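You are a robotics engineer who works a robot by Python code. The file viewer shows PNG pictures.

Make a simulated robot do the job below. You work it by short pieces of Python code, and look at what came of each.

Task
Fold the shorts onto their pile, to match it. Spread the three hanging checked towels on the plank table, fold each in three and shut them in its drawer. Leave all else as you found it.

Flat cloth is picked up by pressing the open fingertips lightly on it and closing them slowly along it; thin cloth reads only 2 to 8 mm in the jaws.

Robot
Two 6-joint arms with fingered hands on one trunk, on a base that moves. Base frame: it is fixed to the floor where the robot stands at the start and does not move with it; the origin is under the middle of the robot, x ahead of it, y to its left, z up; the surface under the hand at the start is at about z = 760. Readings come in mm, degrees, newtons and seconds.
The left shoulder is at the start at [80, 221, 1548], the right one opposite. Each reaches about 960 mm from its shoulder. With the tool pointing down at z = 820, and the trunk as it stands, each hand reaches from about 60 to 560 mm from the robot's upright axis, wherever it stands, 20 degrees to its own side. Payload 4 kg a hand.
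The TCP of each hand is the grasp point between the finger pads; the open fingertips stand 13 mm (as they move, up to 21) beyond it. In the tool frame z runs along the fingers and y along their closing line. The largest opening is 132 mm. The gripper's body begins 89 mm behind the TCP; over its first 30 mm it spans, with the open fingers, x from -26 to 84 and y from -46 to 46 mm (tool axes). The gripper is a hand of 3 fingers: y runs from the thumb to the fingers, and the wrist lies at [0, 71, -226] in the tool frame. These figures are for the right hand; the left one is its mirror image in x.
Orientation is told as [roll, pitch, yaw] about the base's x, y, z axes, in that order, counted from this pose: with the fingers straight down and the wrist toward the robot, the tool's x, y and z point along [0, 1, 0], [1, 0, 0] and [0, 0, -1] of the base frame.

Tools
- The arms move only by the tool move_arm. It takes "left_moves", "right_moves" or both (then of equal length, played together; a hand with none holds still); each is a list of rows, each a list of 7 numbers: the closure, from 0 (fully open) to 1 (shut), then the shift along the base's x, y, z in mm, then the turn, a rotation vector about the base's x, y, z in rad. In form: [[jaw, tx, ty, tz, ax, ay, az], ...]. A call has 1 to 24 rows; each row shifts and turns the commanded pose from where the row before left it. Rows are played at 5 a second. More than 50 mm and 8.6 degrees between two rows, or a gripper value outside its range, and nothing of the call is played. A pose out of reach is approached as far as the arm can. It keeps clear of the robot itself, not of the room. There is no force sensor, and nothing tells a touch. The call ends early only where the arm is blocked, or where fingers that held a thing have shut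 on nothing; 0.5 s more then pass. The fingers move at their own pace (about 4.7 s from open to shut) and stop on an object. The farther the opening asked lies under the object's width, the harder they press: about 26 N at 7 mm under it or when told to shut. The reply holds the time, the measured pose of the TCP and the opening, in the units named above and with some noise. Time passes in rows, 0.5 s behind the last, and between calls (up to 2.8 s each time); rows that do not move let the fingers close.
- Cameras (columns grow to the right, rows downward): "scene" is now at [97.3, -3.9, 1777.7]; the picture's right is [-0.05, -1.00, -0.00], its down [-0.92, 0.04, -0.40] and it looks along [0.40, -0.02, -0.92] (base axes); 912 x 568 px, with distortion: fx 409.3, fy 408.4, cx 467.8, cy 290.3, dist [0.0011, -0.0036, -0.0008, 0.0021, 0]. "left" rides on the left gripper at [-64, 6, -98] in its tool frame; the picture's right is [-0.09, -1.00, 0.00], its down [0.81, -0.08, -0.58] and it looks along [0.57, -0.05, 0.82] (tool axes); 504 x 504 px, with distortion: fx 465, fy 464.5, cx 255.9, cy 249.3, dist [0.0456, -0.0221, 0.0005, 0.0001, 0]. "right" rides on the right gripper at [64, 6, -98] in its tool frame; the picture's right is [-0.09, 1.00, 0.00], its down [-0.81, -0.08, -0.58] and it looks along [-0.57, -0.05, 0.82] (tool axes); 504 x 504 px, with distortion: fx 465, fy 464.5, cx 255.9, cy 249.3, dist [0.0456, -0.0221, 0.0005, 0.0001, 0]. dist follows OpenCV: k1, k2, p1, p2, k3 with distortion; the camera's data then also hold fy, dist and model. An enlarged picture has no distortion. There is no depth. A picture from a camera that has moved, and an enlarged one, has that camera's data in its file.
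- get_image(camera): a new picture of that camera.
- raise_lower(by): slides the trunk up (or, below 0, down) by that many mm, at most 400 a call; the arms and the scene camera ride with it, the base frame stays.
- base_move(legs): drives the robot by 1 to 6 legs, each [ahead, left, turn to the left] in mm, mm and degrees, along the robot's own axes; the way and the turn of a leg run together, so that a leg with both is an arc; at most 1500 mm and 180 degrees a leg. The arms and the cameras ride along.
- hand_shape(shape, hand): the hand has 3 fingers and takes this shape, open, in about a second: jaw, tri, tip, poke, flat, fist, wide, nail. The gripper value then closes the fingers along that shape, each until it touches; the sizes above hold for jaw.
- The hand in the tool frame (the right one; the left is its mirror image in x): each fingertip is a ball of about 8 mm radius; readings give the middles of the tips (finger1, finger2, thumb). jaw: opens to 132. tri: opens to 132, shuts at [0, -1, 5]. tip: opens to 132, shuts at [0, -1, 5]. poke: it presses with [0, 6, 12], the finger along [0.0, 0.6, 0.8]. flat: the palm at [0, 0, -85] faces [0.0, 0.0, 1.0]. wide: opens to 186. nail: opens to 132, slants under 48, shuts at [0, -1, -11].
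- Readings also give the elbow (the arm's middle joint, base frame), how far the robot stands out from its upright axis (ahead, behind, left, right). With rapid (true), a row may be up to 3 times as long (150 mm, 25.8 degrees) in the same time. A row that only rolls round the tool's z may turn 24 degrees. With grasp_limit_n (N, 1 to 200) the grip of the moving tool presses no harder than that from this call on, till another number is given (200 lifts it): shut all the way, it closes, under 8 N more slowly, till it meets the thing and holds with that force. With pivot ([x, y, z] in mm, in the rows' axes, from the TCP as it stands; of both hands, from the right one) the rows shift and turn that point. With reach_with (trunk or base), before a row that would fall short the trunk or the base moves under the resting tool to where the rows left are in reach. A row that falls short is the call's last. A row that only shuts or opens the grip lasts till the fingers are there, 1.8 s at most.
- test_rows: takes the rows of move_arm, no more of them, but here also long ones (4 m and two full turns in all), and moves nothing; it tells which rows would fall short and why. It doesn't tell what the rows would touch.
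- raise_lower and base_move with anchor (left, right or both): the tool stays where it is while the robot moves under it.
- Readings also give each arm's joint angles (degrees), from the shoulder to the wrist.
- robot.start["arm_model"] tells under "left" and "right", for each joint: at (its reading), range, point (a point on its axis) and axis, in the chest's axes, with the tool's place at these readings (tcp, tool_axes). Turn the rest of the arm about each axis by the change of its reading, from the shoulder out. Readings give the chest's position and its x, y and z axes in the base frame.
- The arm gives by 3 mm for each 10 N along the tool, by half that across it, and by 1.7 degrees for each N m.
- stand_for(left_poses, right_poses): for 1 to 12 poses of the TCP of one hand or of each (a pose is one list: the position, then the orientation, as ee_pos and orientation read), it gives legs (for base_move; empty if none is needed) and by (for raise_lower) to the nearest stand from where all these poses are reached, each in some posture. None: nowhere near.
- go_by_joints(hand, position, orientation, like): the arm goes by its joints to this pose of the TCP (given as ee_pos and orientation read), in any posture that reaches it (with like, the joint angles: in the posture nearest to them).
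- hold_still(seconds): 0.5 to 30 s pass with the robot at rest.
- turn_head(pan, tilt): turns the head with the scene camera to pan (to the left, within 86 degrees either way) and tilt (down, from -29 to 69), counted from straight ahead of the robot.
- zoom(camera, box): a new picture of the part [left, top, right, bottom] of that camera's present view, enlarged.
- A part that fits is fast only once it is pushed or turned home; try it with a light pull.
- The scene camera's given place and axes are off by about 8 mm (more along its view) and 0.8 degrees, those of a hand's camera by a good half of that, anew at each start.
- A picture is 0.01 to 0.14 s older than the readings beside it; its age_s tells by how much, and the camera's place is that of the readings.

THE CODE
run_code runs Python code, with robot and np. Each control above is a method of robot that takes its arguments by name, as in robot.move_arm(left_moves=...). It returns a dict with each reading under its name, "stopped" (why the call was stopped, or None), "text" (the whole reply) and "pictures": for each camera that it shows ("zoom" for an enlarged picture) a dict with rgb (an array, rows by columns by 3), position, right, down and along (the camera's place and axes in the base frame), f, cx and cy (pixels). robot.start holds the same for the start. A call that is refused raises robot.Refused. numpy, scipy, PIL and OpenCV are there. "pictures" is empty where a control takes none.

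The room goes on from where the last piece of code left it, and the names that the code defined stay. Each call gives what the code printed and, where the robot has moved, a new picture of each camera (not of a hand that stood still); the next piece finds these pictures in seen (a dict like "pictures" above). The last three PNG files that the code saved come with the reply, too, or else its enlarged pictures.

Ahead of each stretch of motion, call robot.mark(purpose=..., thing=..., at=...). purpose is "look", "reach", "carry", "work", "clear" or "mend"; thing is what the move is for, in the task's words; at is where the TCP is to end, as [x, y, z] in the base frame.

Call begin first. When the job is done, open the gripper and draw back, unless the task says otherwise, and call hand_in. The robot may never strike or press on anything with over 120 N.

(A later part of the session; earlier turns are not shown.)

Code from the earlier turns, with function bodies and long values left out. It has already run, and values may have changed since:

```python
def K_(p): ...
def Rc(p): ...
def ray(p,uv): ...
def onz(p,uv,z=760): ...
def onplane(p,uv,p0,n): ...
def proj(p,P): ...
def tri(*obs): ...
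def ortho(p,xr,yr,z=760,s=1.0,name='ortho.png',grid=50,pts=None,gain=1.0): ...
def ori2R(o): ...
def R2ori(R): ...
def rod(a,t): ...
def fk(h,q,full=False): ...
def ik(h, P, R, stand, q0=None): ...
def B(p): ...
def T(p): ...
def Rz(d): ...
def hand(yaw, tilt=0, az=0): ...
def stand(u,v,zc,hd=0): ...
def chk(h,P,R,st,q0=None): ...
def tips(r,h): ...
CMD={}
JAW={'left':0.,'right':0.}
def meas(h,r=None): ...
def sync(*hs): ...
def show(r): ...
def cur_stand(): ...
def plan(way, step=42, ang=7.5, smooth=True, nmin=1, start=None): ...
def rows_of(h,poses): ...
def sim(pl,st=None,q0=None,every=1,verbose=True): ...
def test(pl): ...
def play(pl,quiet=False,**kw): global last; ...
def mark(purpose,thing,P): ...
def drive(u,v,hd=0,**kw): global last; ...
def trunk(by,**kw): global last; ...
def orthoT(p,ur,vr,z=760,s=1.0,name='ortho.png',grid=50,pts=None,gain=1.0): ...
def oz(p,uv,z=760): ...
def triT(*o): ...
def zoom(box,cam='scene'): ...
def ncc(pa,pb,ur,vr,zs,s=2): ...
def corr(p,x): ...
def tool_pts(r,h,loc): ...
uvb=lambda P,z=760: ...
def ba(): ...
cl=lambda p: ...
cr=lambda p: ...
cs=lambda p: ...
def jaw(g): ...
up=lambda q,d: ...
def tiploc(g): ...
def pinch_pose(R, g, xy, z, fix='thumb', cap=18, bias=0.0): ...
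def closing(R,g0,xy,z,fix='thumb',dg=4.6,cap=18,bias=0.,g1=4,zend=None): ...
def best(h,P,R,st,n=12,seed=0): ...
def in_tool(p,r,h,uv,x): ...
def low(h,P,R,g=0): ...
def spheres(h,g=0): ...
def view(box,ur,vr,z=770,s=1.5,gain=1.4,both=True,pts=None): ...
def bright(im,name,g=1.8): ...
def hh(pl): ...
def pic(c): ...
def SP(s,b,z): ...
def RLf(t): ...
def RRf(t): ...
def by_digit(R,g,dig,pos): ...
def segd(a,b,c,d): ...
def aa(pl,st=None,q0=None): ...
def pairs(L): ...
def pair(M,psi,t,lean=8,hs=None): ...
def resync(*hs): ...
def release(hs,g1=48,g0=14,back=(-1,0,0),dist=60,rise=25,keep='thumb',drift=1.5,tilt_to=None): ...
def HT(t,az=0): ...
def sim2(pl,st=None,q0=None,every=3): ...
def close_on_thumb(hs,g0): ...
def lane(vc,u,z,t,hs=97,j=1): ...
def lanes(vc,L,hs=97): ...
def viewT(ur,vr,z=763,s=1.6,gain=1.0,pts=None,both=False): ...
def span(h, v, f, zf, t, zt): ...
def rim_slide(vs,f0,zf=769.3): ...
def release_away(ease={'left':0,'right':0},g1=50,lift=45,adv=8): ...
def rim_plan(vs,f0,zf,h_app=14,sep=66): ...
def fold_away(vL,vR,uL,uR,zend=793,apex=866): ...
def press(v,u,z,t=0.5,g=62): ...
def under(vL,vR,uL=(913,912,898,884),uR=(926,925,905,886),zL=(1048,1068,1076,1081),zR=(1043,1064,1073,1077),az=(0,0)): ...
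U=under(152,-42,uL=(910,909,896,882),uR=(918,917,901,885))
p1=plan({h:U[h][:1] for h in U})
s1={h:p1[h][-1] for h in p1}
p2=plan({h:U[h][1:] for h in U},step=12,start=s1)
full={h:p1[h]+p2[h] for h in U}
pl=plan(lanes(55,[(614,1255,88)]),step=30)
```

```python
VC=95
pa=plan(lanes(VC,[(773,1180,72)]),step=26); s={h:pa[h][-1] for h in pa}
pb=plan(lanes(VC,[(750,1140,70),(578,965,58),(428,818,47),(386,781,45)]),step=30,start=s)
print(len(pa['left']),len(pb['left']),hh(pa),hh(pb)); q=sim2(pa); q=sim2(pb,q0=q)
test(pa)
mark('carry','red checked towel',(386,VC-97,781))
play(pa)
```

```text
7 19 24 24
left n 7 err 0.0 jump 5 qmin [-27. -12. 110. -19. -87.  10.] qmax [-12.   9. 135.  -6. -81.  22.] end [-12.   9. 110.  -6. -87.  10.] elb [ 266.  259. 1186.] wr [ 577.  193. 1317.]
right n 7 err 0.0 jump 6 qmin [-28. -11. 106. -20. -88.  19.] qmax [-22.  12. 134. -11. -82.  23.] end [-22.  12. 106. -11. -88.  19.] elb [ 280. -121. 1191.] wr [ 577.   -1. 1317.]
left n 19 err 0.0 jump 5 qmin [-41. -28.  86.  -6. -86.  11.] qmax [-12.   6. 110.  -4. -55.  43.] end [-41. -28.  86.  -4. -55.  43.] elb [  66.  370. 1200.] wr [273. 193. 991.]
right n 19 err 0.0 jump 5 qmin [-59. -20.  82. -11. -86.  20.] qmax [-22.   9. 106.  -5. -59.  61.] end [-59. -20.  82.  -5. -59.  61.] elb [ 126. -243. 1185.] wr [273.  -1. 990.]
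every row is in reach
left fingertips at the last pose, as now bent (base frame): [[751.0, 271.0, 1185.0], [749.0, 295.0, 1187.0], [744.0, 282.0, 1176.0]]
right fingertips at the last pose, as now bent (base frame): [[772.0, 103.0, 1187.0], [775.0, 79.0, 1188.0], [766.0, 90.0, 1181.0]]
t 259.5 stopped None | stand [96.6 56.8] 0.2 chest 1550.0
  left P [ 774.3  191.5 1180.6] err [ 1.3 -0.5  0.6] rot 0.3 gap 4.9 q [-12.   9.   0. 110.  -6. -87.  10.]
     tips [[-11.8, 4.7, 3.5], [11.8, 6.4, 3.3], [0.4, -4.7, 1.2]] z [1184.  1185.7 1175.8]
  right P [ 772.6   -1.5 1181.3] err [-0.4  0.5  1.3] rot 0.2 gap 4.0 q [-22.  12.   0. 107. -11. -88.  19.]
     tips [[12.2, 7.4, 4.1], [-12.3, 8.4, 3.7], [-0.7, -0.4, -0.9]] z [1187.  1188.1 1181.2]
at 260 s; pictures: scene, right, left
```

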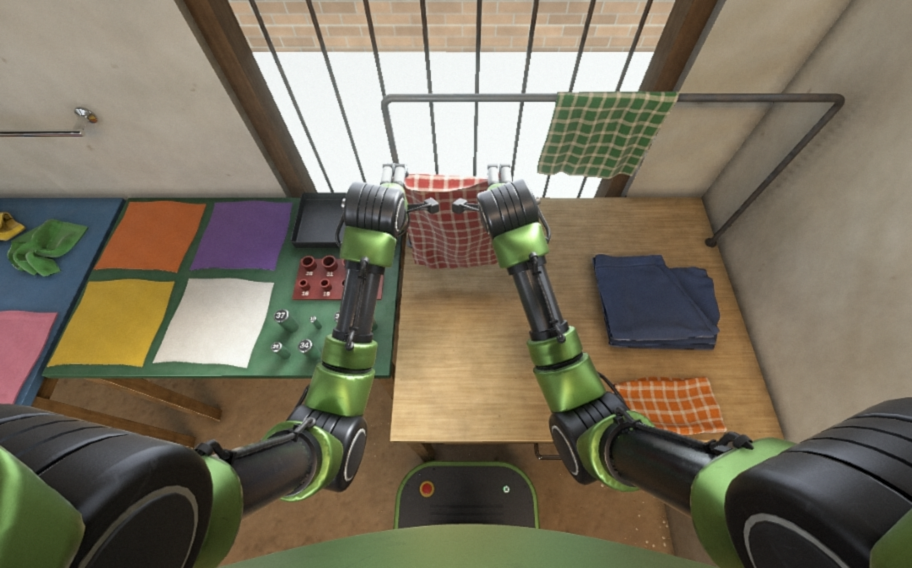

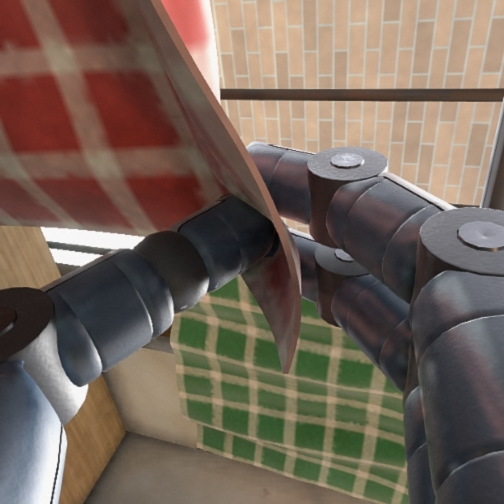

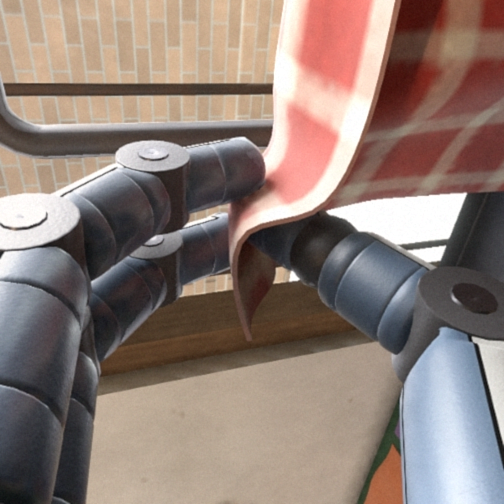

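```python
test(pb); play(pb)
viewT((300,820),(-120,300),z=763,s=1.6)
```

```text
every row is in reach
left fingertips at the last pose, as now bent (base frame): [[368.0, 225.0, 784.0], [366.0, 249.0, 785.0], [358.0, 236.0, 778.0]]
right fingertips at the last pose, as now bent (base frame): [[389.0, 57.0, 785.0], [393.0, 33.0, 785.0], [381.0, 44.0, 782.0]]
t 264.3 stopped None | stand [96.6 56.8] 0.2 chest 1550.0
  left P [386.1 191.6 782.4] err [ 0.1 -0.4  1.4] rot 0.4 gap 4.9 q [-40. -28.   0.  87.  -4. -55.  42.]
     tips [[-11.8, 4.7, 3.5], [11.8, 6.4, 3.3], [0.4, -4.7, 1.2]] z [783.3 784.5 778.2]
  right P [384.5  -1.9 782.7] err [-1.5  0.1  1.7] rot 0.4 gap 4.0 q [-58. -20.   0.  83.  -5. -60.  60.]
     tips [[12.2, 7.4, 4.1], [-12.3, 8.4, 3.7], [0.2, 0.1, -2.1]] z [785.  786.  784.3]
at 264 s; pictures: scene, right, left, o1.png
```

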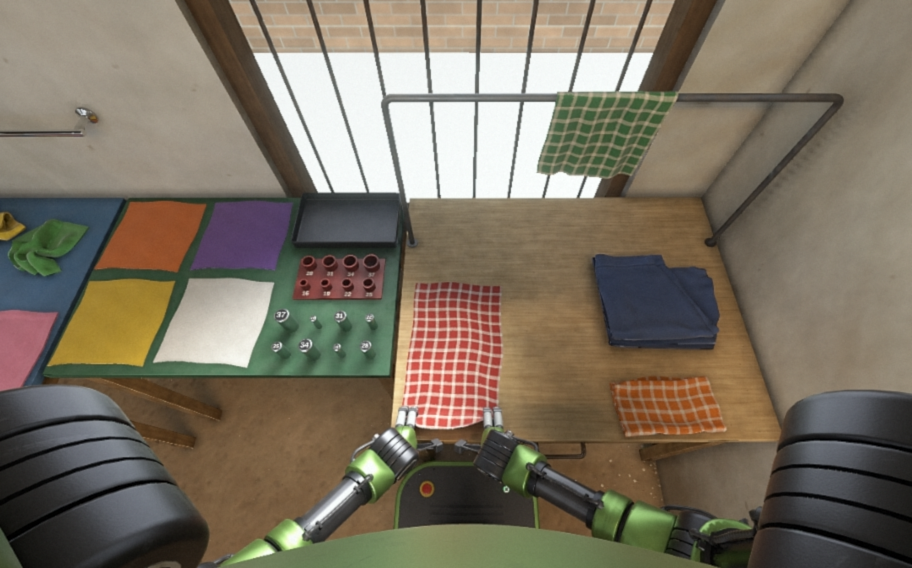

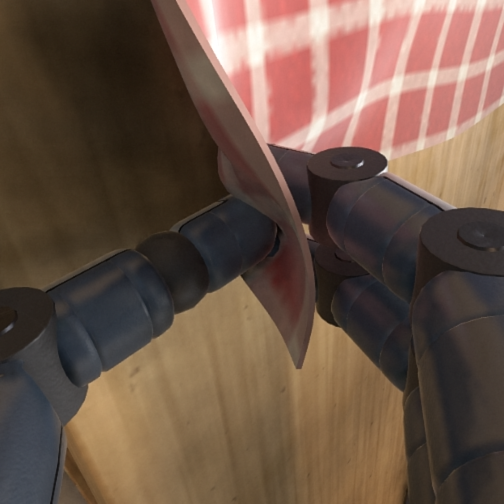

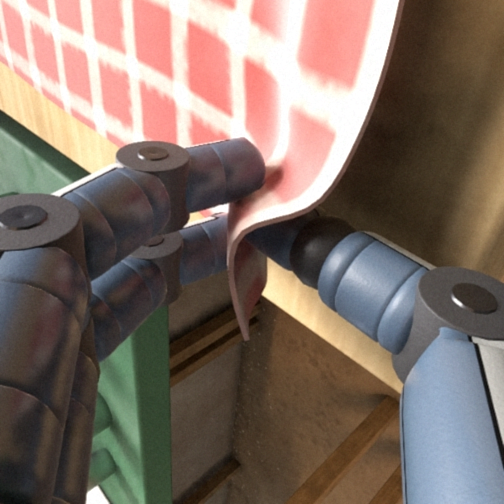

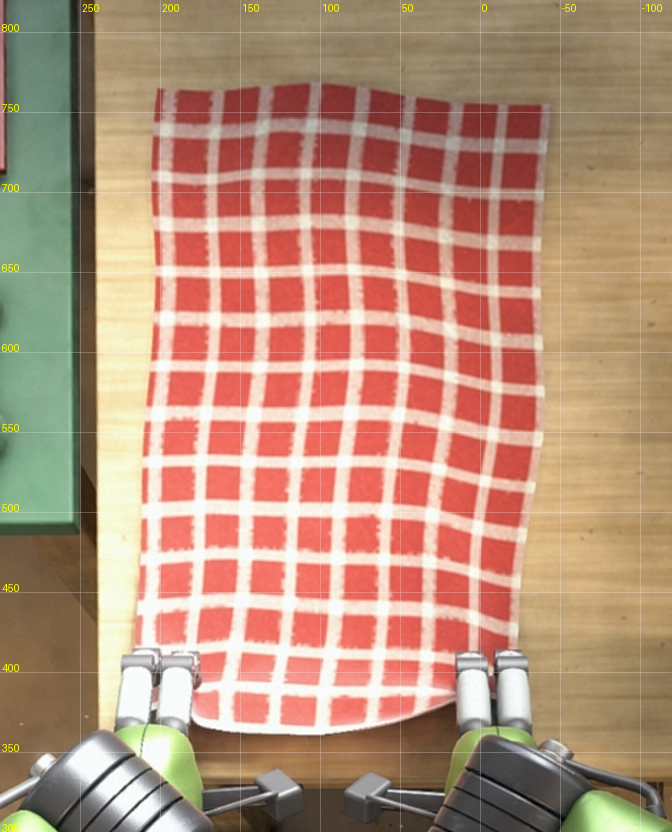

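```python
pl=release(['left','right'],g1=44,g0=5,dist=32,rise=6); test(pl)
mark('clear','red checked towel',pl['right'][-1][0]); play(pl)
viewT((300,820),(-120,300),z=763,s=1.6)
```

```text
every row is in reach
left fingertips at the last pose, as now bent (base frame): [[338.0, 221.0, 802.0], [337.0, 245.0, 804.0], [328.0, 232.0, 797.0]]
right fingertips at the last pose, as now bent (base frame): [[360.0, 53.0, 803.0], [363.0, 29.0, 804.0], [352.0, 40.0, 802.0]]
t 266.7 stopped None | stand [96.6 56.8] 0.2 chest 1550.0
  left P [356.4 191.2 800.8] err [ 0.5 -0.8  1.4] rot 0.4 gap 42.8 q [-50. -32.   0.  93.  -4. -57.  52.]
     tips [[-11.6, 30.6, 5.3], [12.0, 30.0, 5.2], [-0.1, -30.7, 3.8]] z [818.7 818.2 776.4]
  right P [354.8  -2.3 801.2] err [-1.2 -0.3  1.8] rot 0.4 gap 43.1 q [-67. -24.   0.  88.  -5. -63.  68.]
     tips [[12.0, 29.8, 4.8], [-12.2, 30.1, 5.1], [-0.2, -30.9, 3.5]] z [818.7 818.8 776.9]
at 267 s; pictures: scene, right, left, o1.png
```

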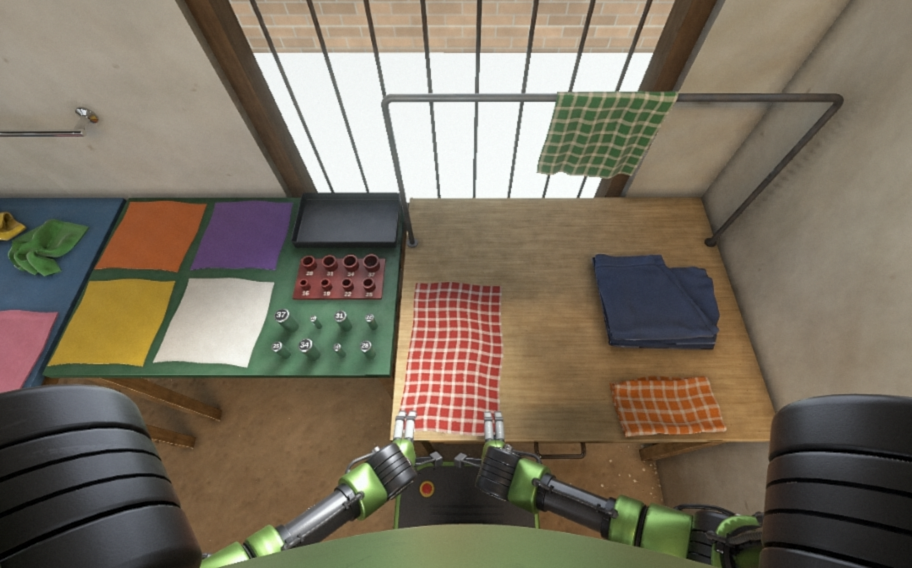

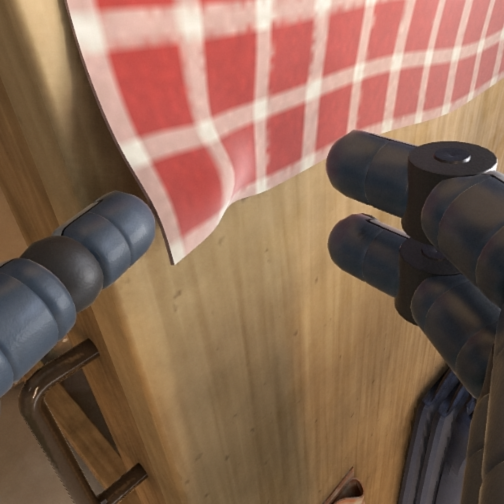

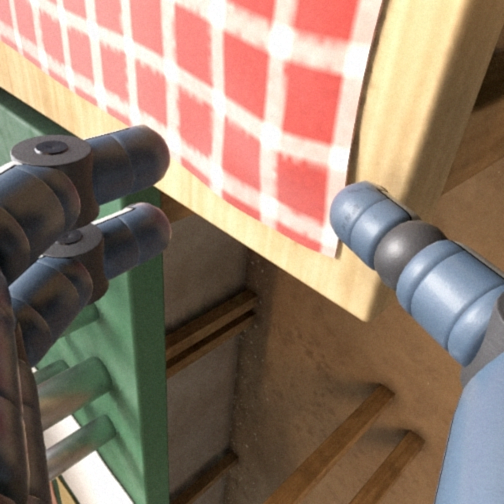

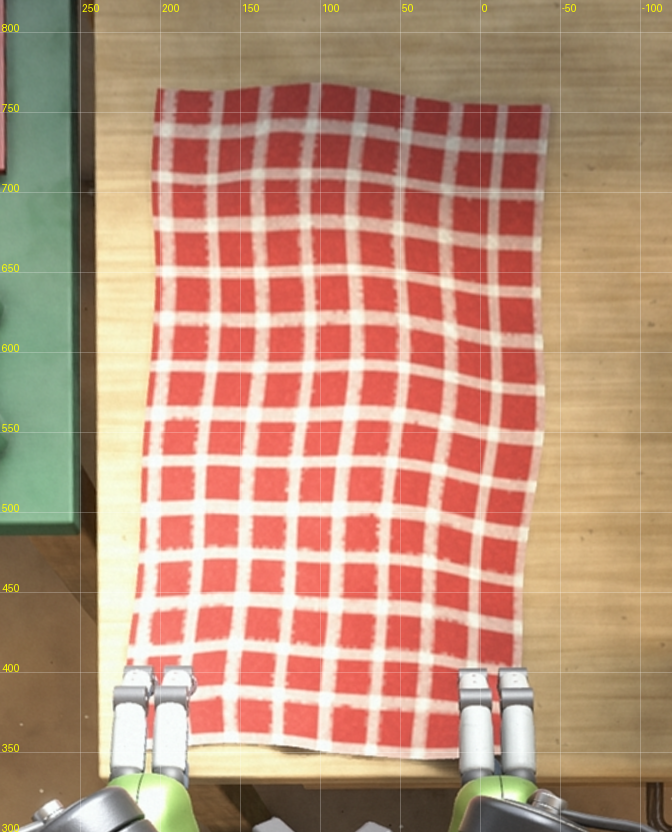

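```python
resync()
app,sl=rim_plan({'left':195,'right':2},381,767.5)
pa=plan(app,step=16); full={h:pa[h]+sl[h] for h in pa}; print(len(pa['left']),len(sl['left']),hh(full)); test(full)
for h in full:
    print(h,[np.round((p[0]+p[1]@tiploc(132*(1-p[2]))[2])[[0,2]]).tolist() for p in full[h]])
```

```text
5 12 23
every row is in reach
left fingertips at the last pose, as now bent (base frame): [[323.0, 223.0, 792.0], [320.0, 247.0, 792.0], [278.0, 230.0, 750.0]]
right fingertips at the last pose, as now bent (base frame): [[344.0, 56.0, 792.0], [347.0, 32.0, 792.0], [302.0, 38.0, 750.0]]
left [[332.0, 777.0], [328.0, 774.0], [324.0, 770.0], [322.0, 764.0], [322.0, 750.0], [322.0, 746.0], [322.0, 746.0], [322.0, 746.0], [322.0, 745.0], [322.0, 745.0], [322.0, 745.0], [322.0, 746.0], [322.0, 749.0], [322.0, 753.0], [321.0, 758.0], [319.0, 762.0], [319.0, 766.0]]
right [[331.0, 777.0], [327.0, 774.0], [324.0, 770.0], [322.0, 764.0], [322.0, 750.0], [322.0, 746.0], [322.0, 746.0], [322.0, 746.0], [322.0, 745.0], [322.0, 745.0], [322.0, 745.0], [322.0, 746.0], [322.0, 749.0], [322.0, 753.0], [321.0, 758.0], [319.0, 762.0], [319.0, 766.0]]
at 267 s; pictures: scene
```

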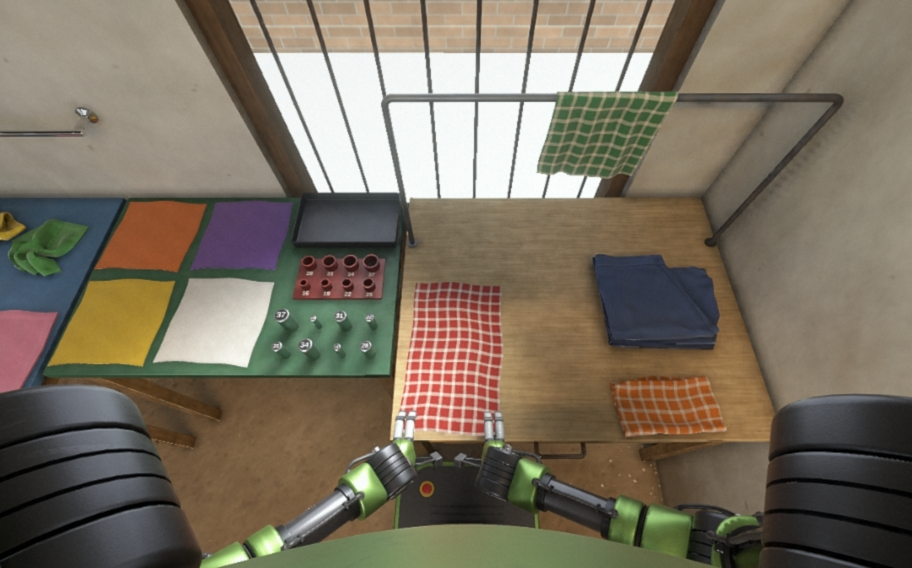

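```python
mark('reach','red checked towel',sl['right'][-1][0]); play(pa)
```

```text
t 268.2 stopped None | stand [96.6 56.8] 0.2 chest 1550.1
  left P [350.7 194.7 765. ] err [ 0.  -0.3  1.8] rot 0.3 gap 44.1 q [-26. -21.   0.  85.   9. -84.  23.]
     tips [[-11.6, 30.8, 5.1], [12.2, 30.9, 4.7], [-0.1, -30.7, 3.8]] z [769.7 770.1 751.9]
  right P [350.4   2.7 764.8] err [-0.3  0.7  1.6] rot 0.4 gap 44.3 q [-44. -14.   0.  80.  15. -82.  39.]
     tips [[11.9, 30.9, 4.5], [-12.3, 31.0, 4.8], [-0.2, -30.9, 3.5]] z [770.1 769.8 751.9]
at 268 s; pictures: scene, right, left
```

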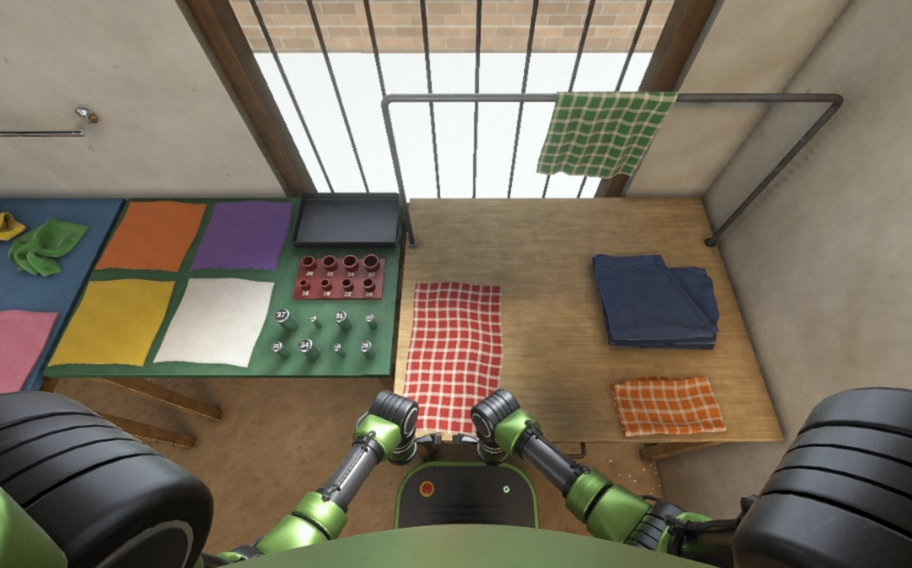

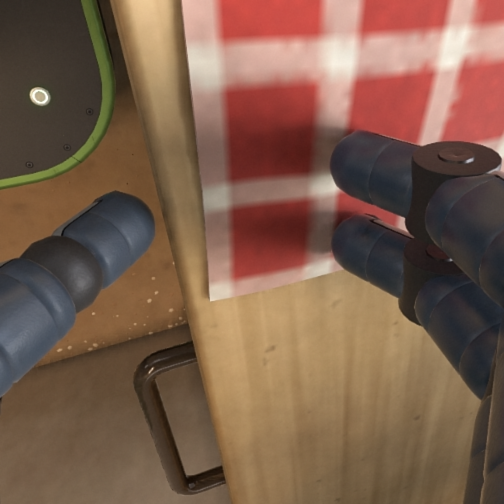

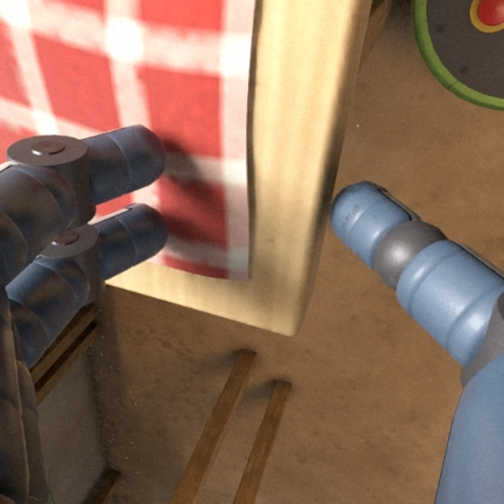

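```python
print(oz(cl(seen['left']),(247,278),763),oz(cr(seen['right']),(211,299),763))
pR_handle=cr(seen['right'])
mark('work','red checked towel',sl['right'][-1][0]); play(sl)
viewT((280,800),(-120,300),z=763,s=1.6)
```

```text
[351.4 218.9 763. ] [339.1 -20.4 763. ]
t 272.1 stopped None | stand [96.6 56.8] 0.2 chest 1550.0
  left P [323.  195.1 775.4] err [0.2 0.1 0.8] rot 0.4 gap 0.0 q [-66. -32.   0.  87.  -6. -53.  70.]
     tips [[-11.7, 3.7, 5.2], [13.2, 3.6, 6.0], [-0.1, -3.5, 4.1]] z [774.4 773.8 770. ]
  right P [323.5   2.5 774.1] err [ 0.8  0.5 -0.5] rot 0.2 gap 8.4 q [-77. -22.   0.  82.  -6. -59.  80.]
     tips [[11.9, 9.4, 4.4], [-11.5, 8.8, 2.9], [-0.7, -7.7, 0.7]] z [777.6 778.3 768.2]
at 272 s; pictures: scene, right, left, o1.png
```

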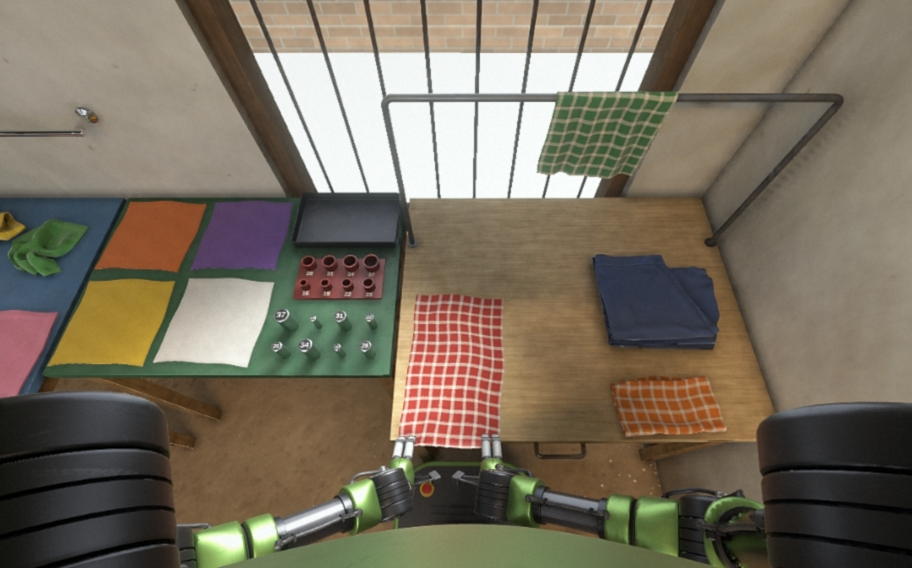

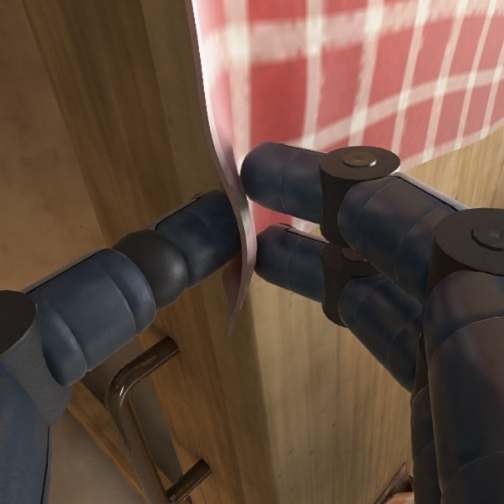

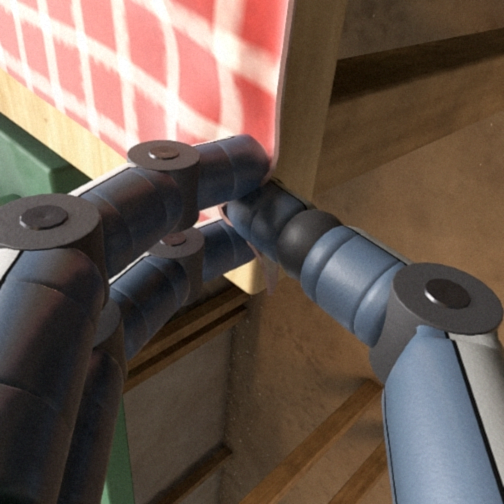

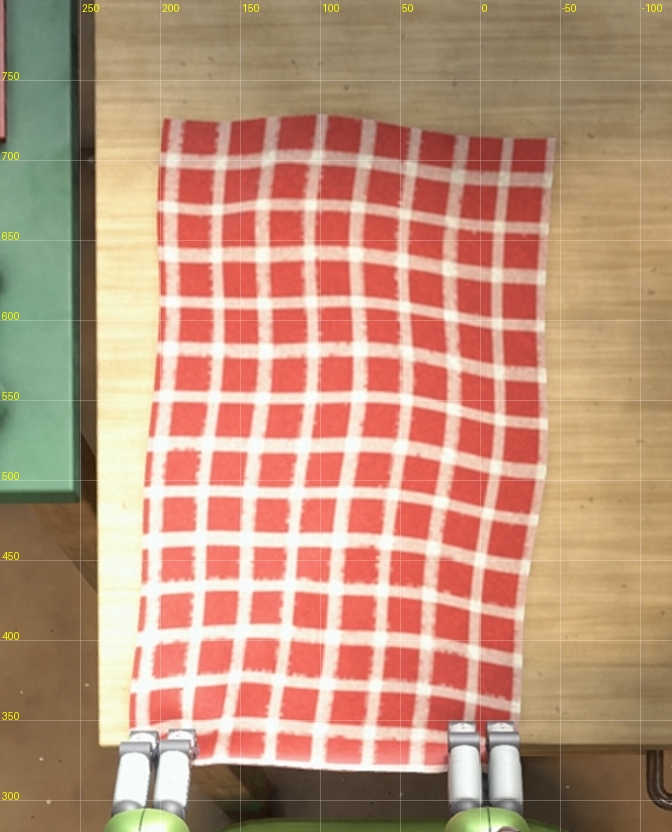

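```python
z1=zoom([170,110,370,310],'left'); z2=zoom([385,420,445,465],'scene')
```

```text
at 274 s; pictures: 379_zoom.png, 380_zoom.png
```

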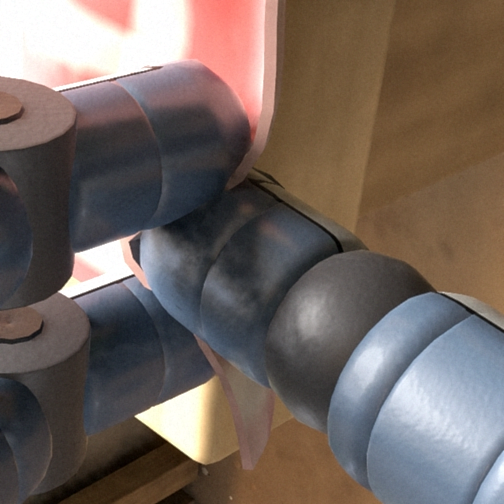

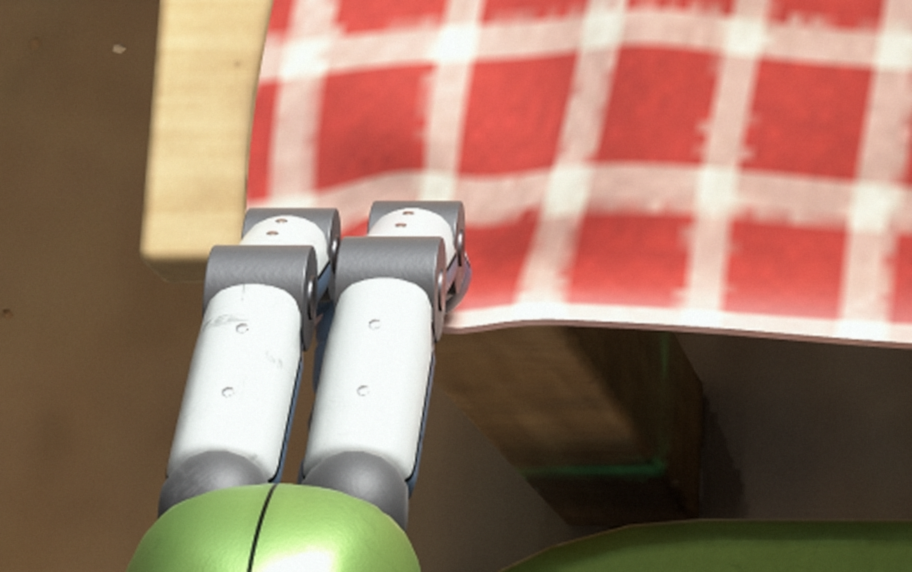

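```python
pl=fold_away(178,-14,548,527); print(len(pl['left']),hh(pl)); test(pl)
mark('work','red checked towel',pl['right'][-1][0])
k=7
play({h:pl[h][:k] for h in pl})
```

```text
14 23
every row is in reach
left fingertips at the last pose, as now bent (base frame): [[528.0, 231.0, 788.0], [523.0, 254.0, 787.0], [520.0, 242.0, 790.0]]
right fingertips at the last pose, as now bent (base frame): [[533.0, 62.0, 788.0], [536.0, 38.0, 789.0], [519.0, 48.0, 792.0]]
t 275.6 stopped None | stand [96.7 56.8] 0.2 chest 1550.0
  left P [426.4 187.2 865.2] err [-0.1  0.   0.2] rot 0.4 gap 0.0 q [ -21.  -18.    0.  101.    7. -101.   21.]
     tips [[-11.7, 3.7, 5.2], [13.2, 3.6, 6.0], [-0.2, -2.3, 2.9]] z [861.7 860.8 861.7]
  right P [418.7  -4.8 863.8] err [ 1.9  0.6 -1.2] rot 0.3 gap 8.4 q [-35. -14.   0.  98.  11. -99.  35.]
     tips [[11.9, 9.4, 4.4], [-11.5, 8.8, 2.9], [-0.7, -7.7, 0.7]] z [863.  864.1 860.4]
at 276 s; pictures: scene, right, left
```

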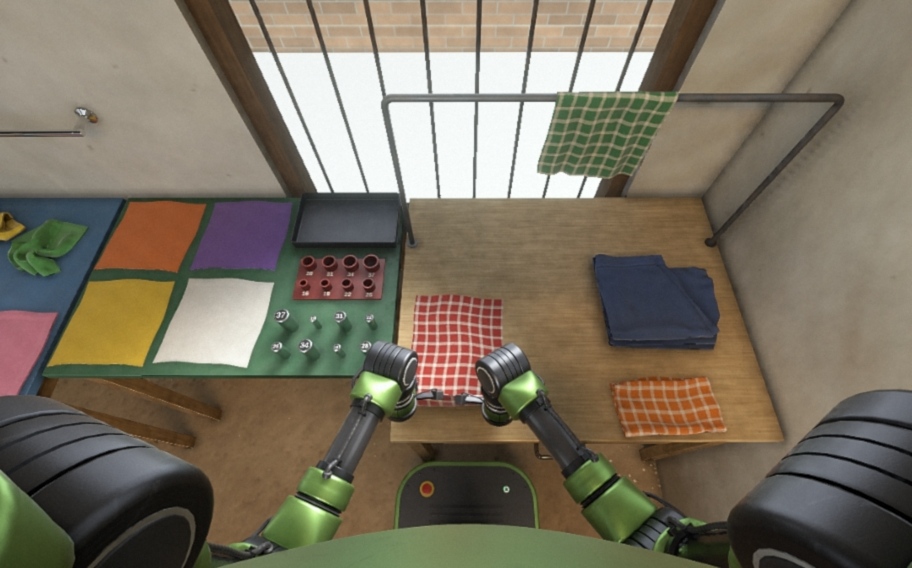

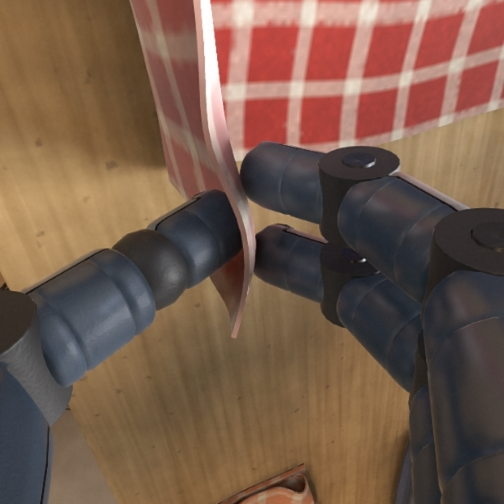

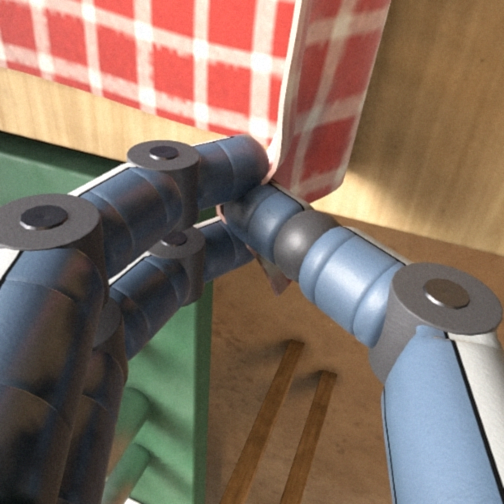

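```python
play({h:pl[h][k:] for h in pl})
viewT((320,800),(-120,300),z=765,s=1.6)
```

```text
t 278.9 stopped None | stand [96.6 56.8] 0.2 chest 1550.0
  left P [548.4 177.4 792.2] err [ 0.4 -0.6 -0.8] rot 0.4 gap 0.0 q [ -12.   26.    0.   32.    9. -101.   10.]
     tips [[-11.7, 3.7, 5.2], [13.2, 3.6, 6.0], [-0.5, -0.5, 2.7]] z [786.8 785.9 789.5]
  right P [528.5 -13.5 792. ] err [ 1.5  0.5 -1. ] rot 0.3 gap 6.5 q [ -19.   25.    0.   34.   13. -100.   16.]
     tips [[11.9, 9.4, 4.4], [-11.7, 6.9, 3.1], [-0.1, -5.0, 0.5]] z [787.  788.4 791.9]
at 279 s; pictures: scene, right, left, o1.png
```

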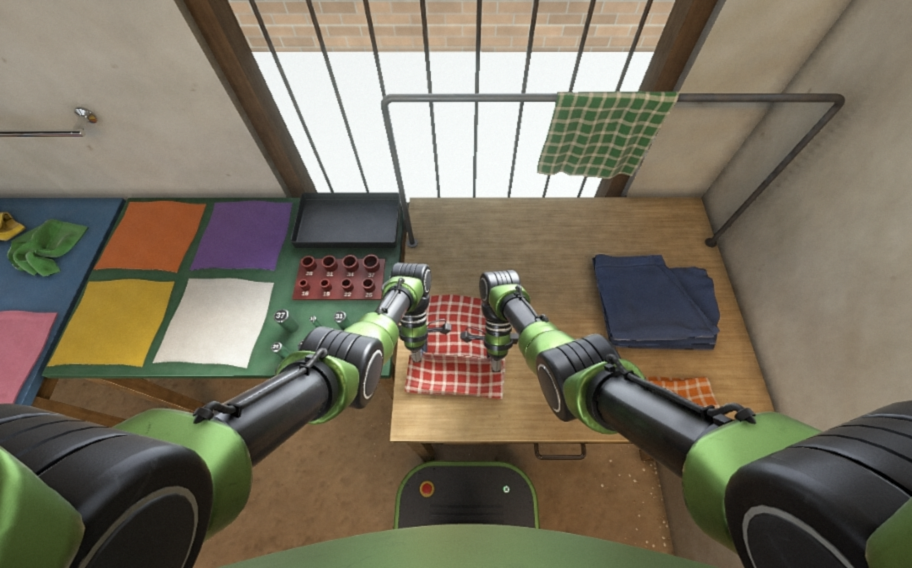

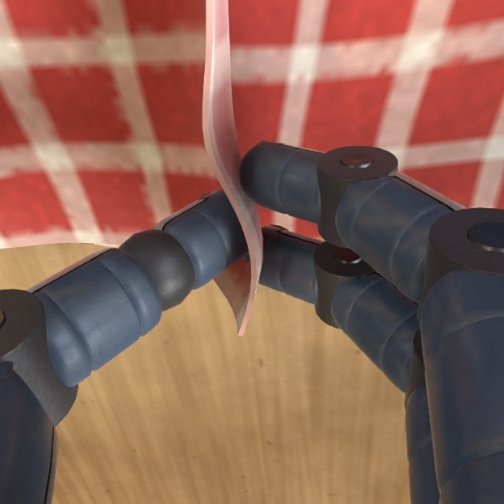

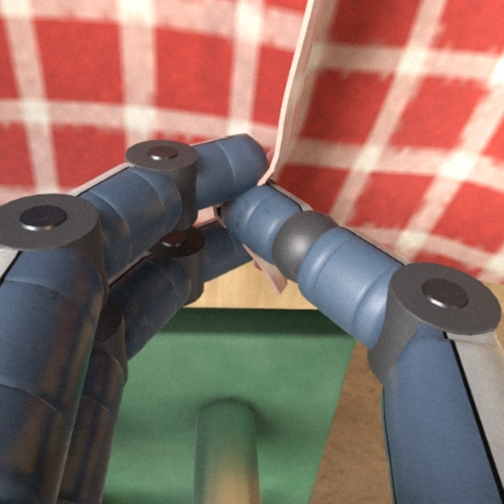

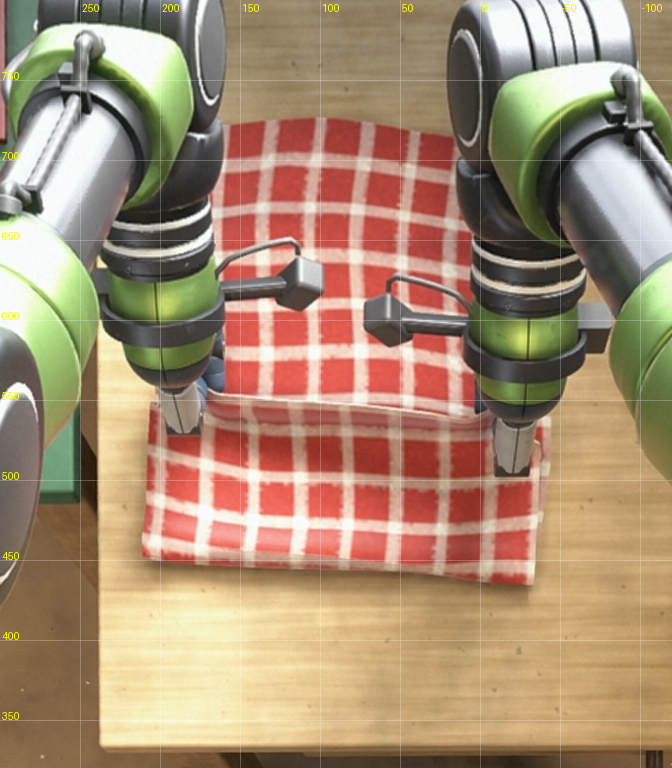

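```python
pl=release_away(lift=35); test(pl)
mark('clear','red checked towel',pl['right'][-1][0]); play(pl)
viewT((320,800),(-120,300),z=765,s=1.6)
```

```text
left hand would fall short: row 6, 8 (row 6: the arm is stretched; short by 5.0 mm and 0.0 degrees; another posture of the arm reaches the last pose; with reach_with the robot looks for a place from which the rows are in reach)
right hand would fall short: row 7, 9 (row 7: the arm is stretched; short by 4.0 mm and 0.0 degrees; another posture of the arm reaches the last pose; with reach_with the robot looks for a place from which the rows are in reach)
left fingertips at the last pose, as now bent (base frame): [[558.0, 234.0, 821.0], [554.0, 258.0, 820.0], [552.0, 246.0, 823.0]]
right fingertips at the last pose, as now bent (base frame): [[564.0, 66.0, 821.0], [565.0, 42.0, 822.0], [551.0, 52.0, 825.0]]
t 280.9 stopped None | stand [96.6 56.8] 0.2 chest 1549.9
  left P [564.7 177.7 791.8] err [-14.3  -0.3 -34.5] rot 0.4 gap 34.6 q [-12.  35.   0.  15.   8. -93.   9.]
     tips [[-12.0, 24.8, 5.2], [11.5, 25.1, 4.8], [-0.1, -25.5, 3.5]] z [785.  785.2 790. ]
  right P [548.6 -14.6 791.5] err [ -9.5  -0.6 -34.8] rot 0.2 gap 34.4 q [-18.  38.   0.   8.  12. -89.  13.]
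     tips [[11.7, 24.7, 5.0], [-12.2, 24.7, 5.0], [0.0, -26.0, 4.1]] z [784.8 784.7 789.3]
time: 280.9
left_ee_pos: [539.5, 243.8, 791.8]
left_orientation: [-0.3, 3.9, 7.0]
left_finger_gap: 34.6
left_shape: jaw
left_fingertips: [[-12.0, 24.8, 5.2], [11.5, 25.1, 4.8], [-0.1, -25.5, 3.5]]
left_joint angles: [-11.8, 35.0, 0.0, 14.6, 8.4, -92.6, 8.9]
left_elbow: [387.0, 275.0, 1264.0]
left hand out of reach, approached as far as the arm can: row 6 (row 6: the arm is stretched; short by 5.0 mm and 0.0 degrees)
right_ee_pos: [546.4, 50.9, 791.5]
right_orientation: [0.2, 4.1, 6.9]
right_finger_gap: 34.4
right_shape: jaw
right_fingertips: [[11.7, 24.7, 5.0], [-12.2, 24.7, 5.0], [0.0, -26.0, 4.1]]
right_joint angles: [-18.1, 38.0, 0.0, 8.0, 12.5, -88.6, 12.7]
right_elbow: [431.0, -32.0, 1278.0]
left joints allow a turn about the tool's z of: [40.0, -160.0]
right joints allow a turn about the tool's z of: [10.0, 0.0]
trunk travel left (down, up): [-803.0, 37.0]
robot x, y, heading: [89.1, 67.9, 7.0]
stands out: [610.0, 290.0, 310.0, 310.0]
chest position: [92.8, 68.3, 1549.9]
chest axes: [[0.9929, 0.1185, -0.0028], [-0.1185, 0.993, -0.0001], [0.0028, 0.0004, 1.0]]
head pan, tilt: [0.0, 61.9]
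Traceback (most recent call last):
  File "code128", line 3, in <module>
    mark('clear','red checked towel',pl['right'][-1][0]); play(pl)
                                                          ~~~~^^^^
  File "code5", line 75, in play
    show(r); print(r['text']); raise RuntimeError('move fell short')
                               ^^^^^^^^^^^^^^^^^^^^^^^^^^^^^^^^^^^^^
RuntimeError: move fell short
at 281 s; pictures: scene, right, left
```

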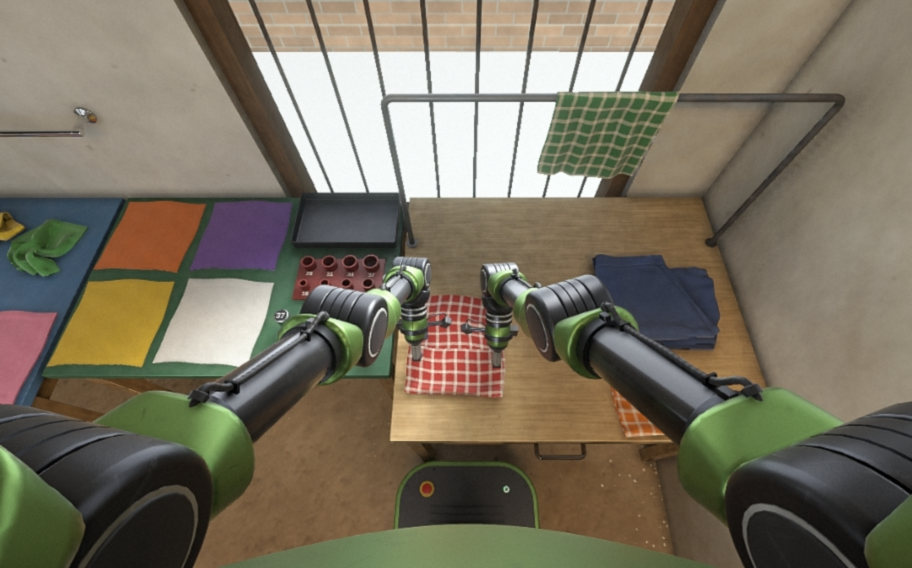

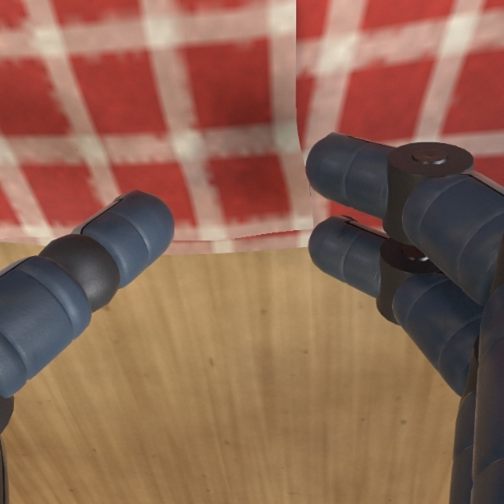

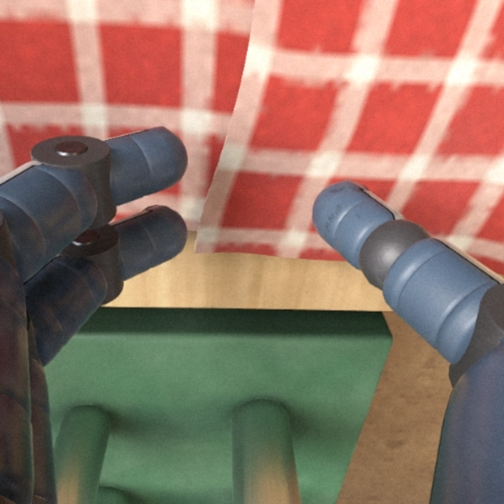

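```python
sync()
def ok(pl,verbose=False):
    kw={h+'_moves':rows_of(h,pl[h][:24]) for h in pl}
    t=robot.test_rows(**kw)['text']
    if not t.startswith('every row'): raise RuntimeError(t)
    return True
print(JAW,[np.round(CMD[h][0],1) for h in CMD])
print(oz(cl(seen['left']),(197,251),766),oz(cr(seen['right']),(313,232),766))
viewT((320,800),(-120,300),z=765,s=1.6)
```

```text
{'left': 0.6212121212121212, 'right': 0.6212121212121212} [array([564.7, 177.7, 791.8]), array([548.6, -14.6, 791.5])]
[580.5 209.7 766. ] [566.9 -35.1 766. ]
at 281 s; pictures: o1.png
```

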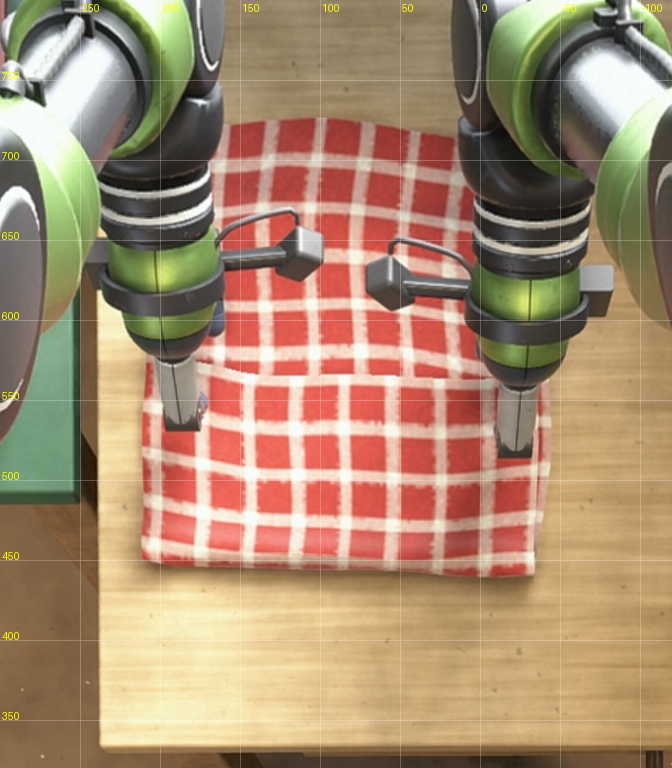

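```python
for h in CMD: CMD[h]=(CMD[h][0],HT(-4))
app,sl=rim_plan({'left':185,'right':-8},486,767.8)
W={h:[((CMD[h][0][0]-38,app[h][0][0][1],815),HT(3),jaw(46))]+app[h] for h in app}
pa=plan(W,step=22); print(len(pa['left']),len(sl['left']),hh(pa),hh(sl)); ok(pa)
q=sim2(pa); sim2(sl,q0=q)
mark('reach','red checked towel',pa['right'][-1][0]); play(pa)
```

```text
7 20 23 23
left n 7 err 0.0 jump 13 qmin [ -15.    5.   44.    8. -110.   11.] qmax [ -12.   20.   65.   10. -105.   14.] end [ -15.    7.   56.   10. -106.   13.] elb [ 253.  258. 1183.] wr [534. 186. 996.]
right n 7 err 44.7 jump 3 qmin [-23.  35.   2.  13. -88.  14.] qmax [-19.  41.   2.  16. -84.  16.] end [-23.  35.   2.  16. -84.  15.] elb [ 401.  -65. 1267.] wr [565.   4. 972.]
left n 20 err 0.0 jump 10 qmin [ -68.  -31.   60.   -6. -107.   14.] qmax [-15.   4.  87.  14. -52.  72.] end [-68. -31.  87.  -6. -54.  71.] elb [ 113.  428. 1209.] wr [210. 186. 985.]
right n 20 err 112.0 jump 21 qmin [-95.  17.   2. -35. -85.  15.] qmax [-24.  35.   2.  21. -35. 130.] end [-95.  18.   2. -33. -38. 130.] elb [ 161.  -15. 1204.] wr [155.  63. 869.]
t 283.3 stopped None | stand [96.6 56.8] 0.2 chest 1550.5
  left P [452.4 185.9 777.6] err [-1.4  0.9  2.8] rot 0.6 gap 49.2 q [ -14.    6.    0.   59.   10. -106.   13.]
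     tips [[-12.5, 32.1, 4.9], [12.2, 32.0, 5.0], [0.4, -34.1, 3.7]] z [771.3 771.1 775.4]
  right P [454.   -7.8 776.9] err [0.2 0.2 2.1] rot 0.5 gap 49.0 q [ -23.   10.    0.   53.   16. -103.   21.]
     tips [[11.9, 32.1, 5.0], [-11.8, 31.6, 5.0], [0.1, -34.3, 3.9]] z [770.4 770.3 774.7]
at 283 s; pictures: scene, right, left
```

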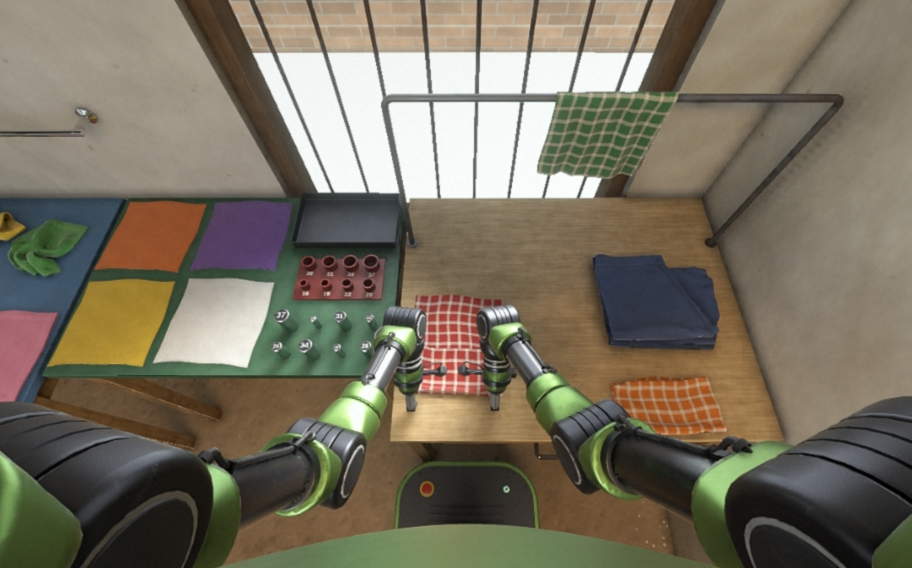

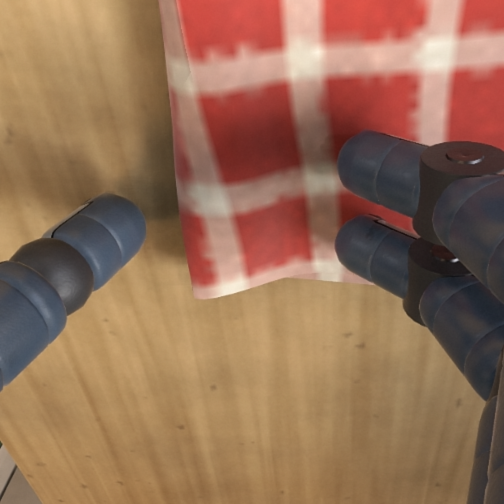

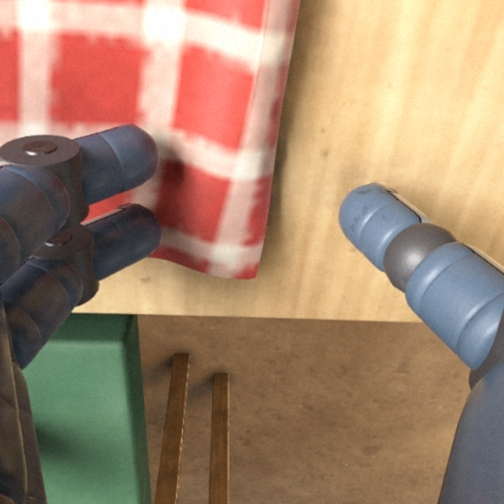

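```python
ok(sl); mark('work','red checked towel',sl['right'][-1][0]); play(sl)
viewT((280,700),(-120,300),z=765,s=1.8)
```

```text
t 288.1 stopped None | stand [96.6 56.8] 0.2 chest 1550.5
  left P [320.9 185.3 777.4] err [-1.8  0.3  2.5] rot 0.6 gap 8.0 q [-70. -32.   0.  87.  -6. -54.  73.]
     tips [[-12.1, 9.0, 4.1], [11.5, 7.8, 3.1], [-0.1, -6.4, 1.1]] z [781.  780.7 772.1]
  right P [321.6  -7.4 775.4] err [-1.1  0.6  0.5] rot 0.1 gap 0.0 q [-77. -24.   0.  83.  -6. -58.  80.]
     tips [[11.5, 6.4, 7.0], [-12.5, 7.5, 5.8], [-0.2, -6.4, 5.2]] z [774.9 776.6 767.2]
at 288 s; pictures: scene, right, left, o1.png
```

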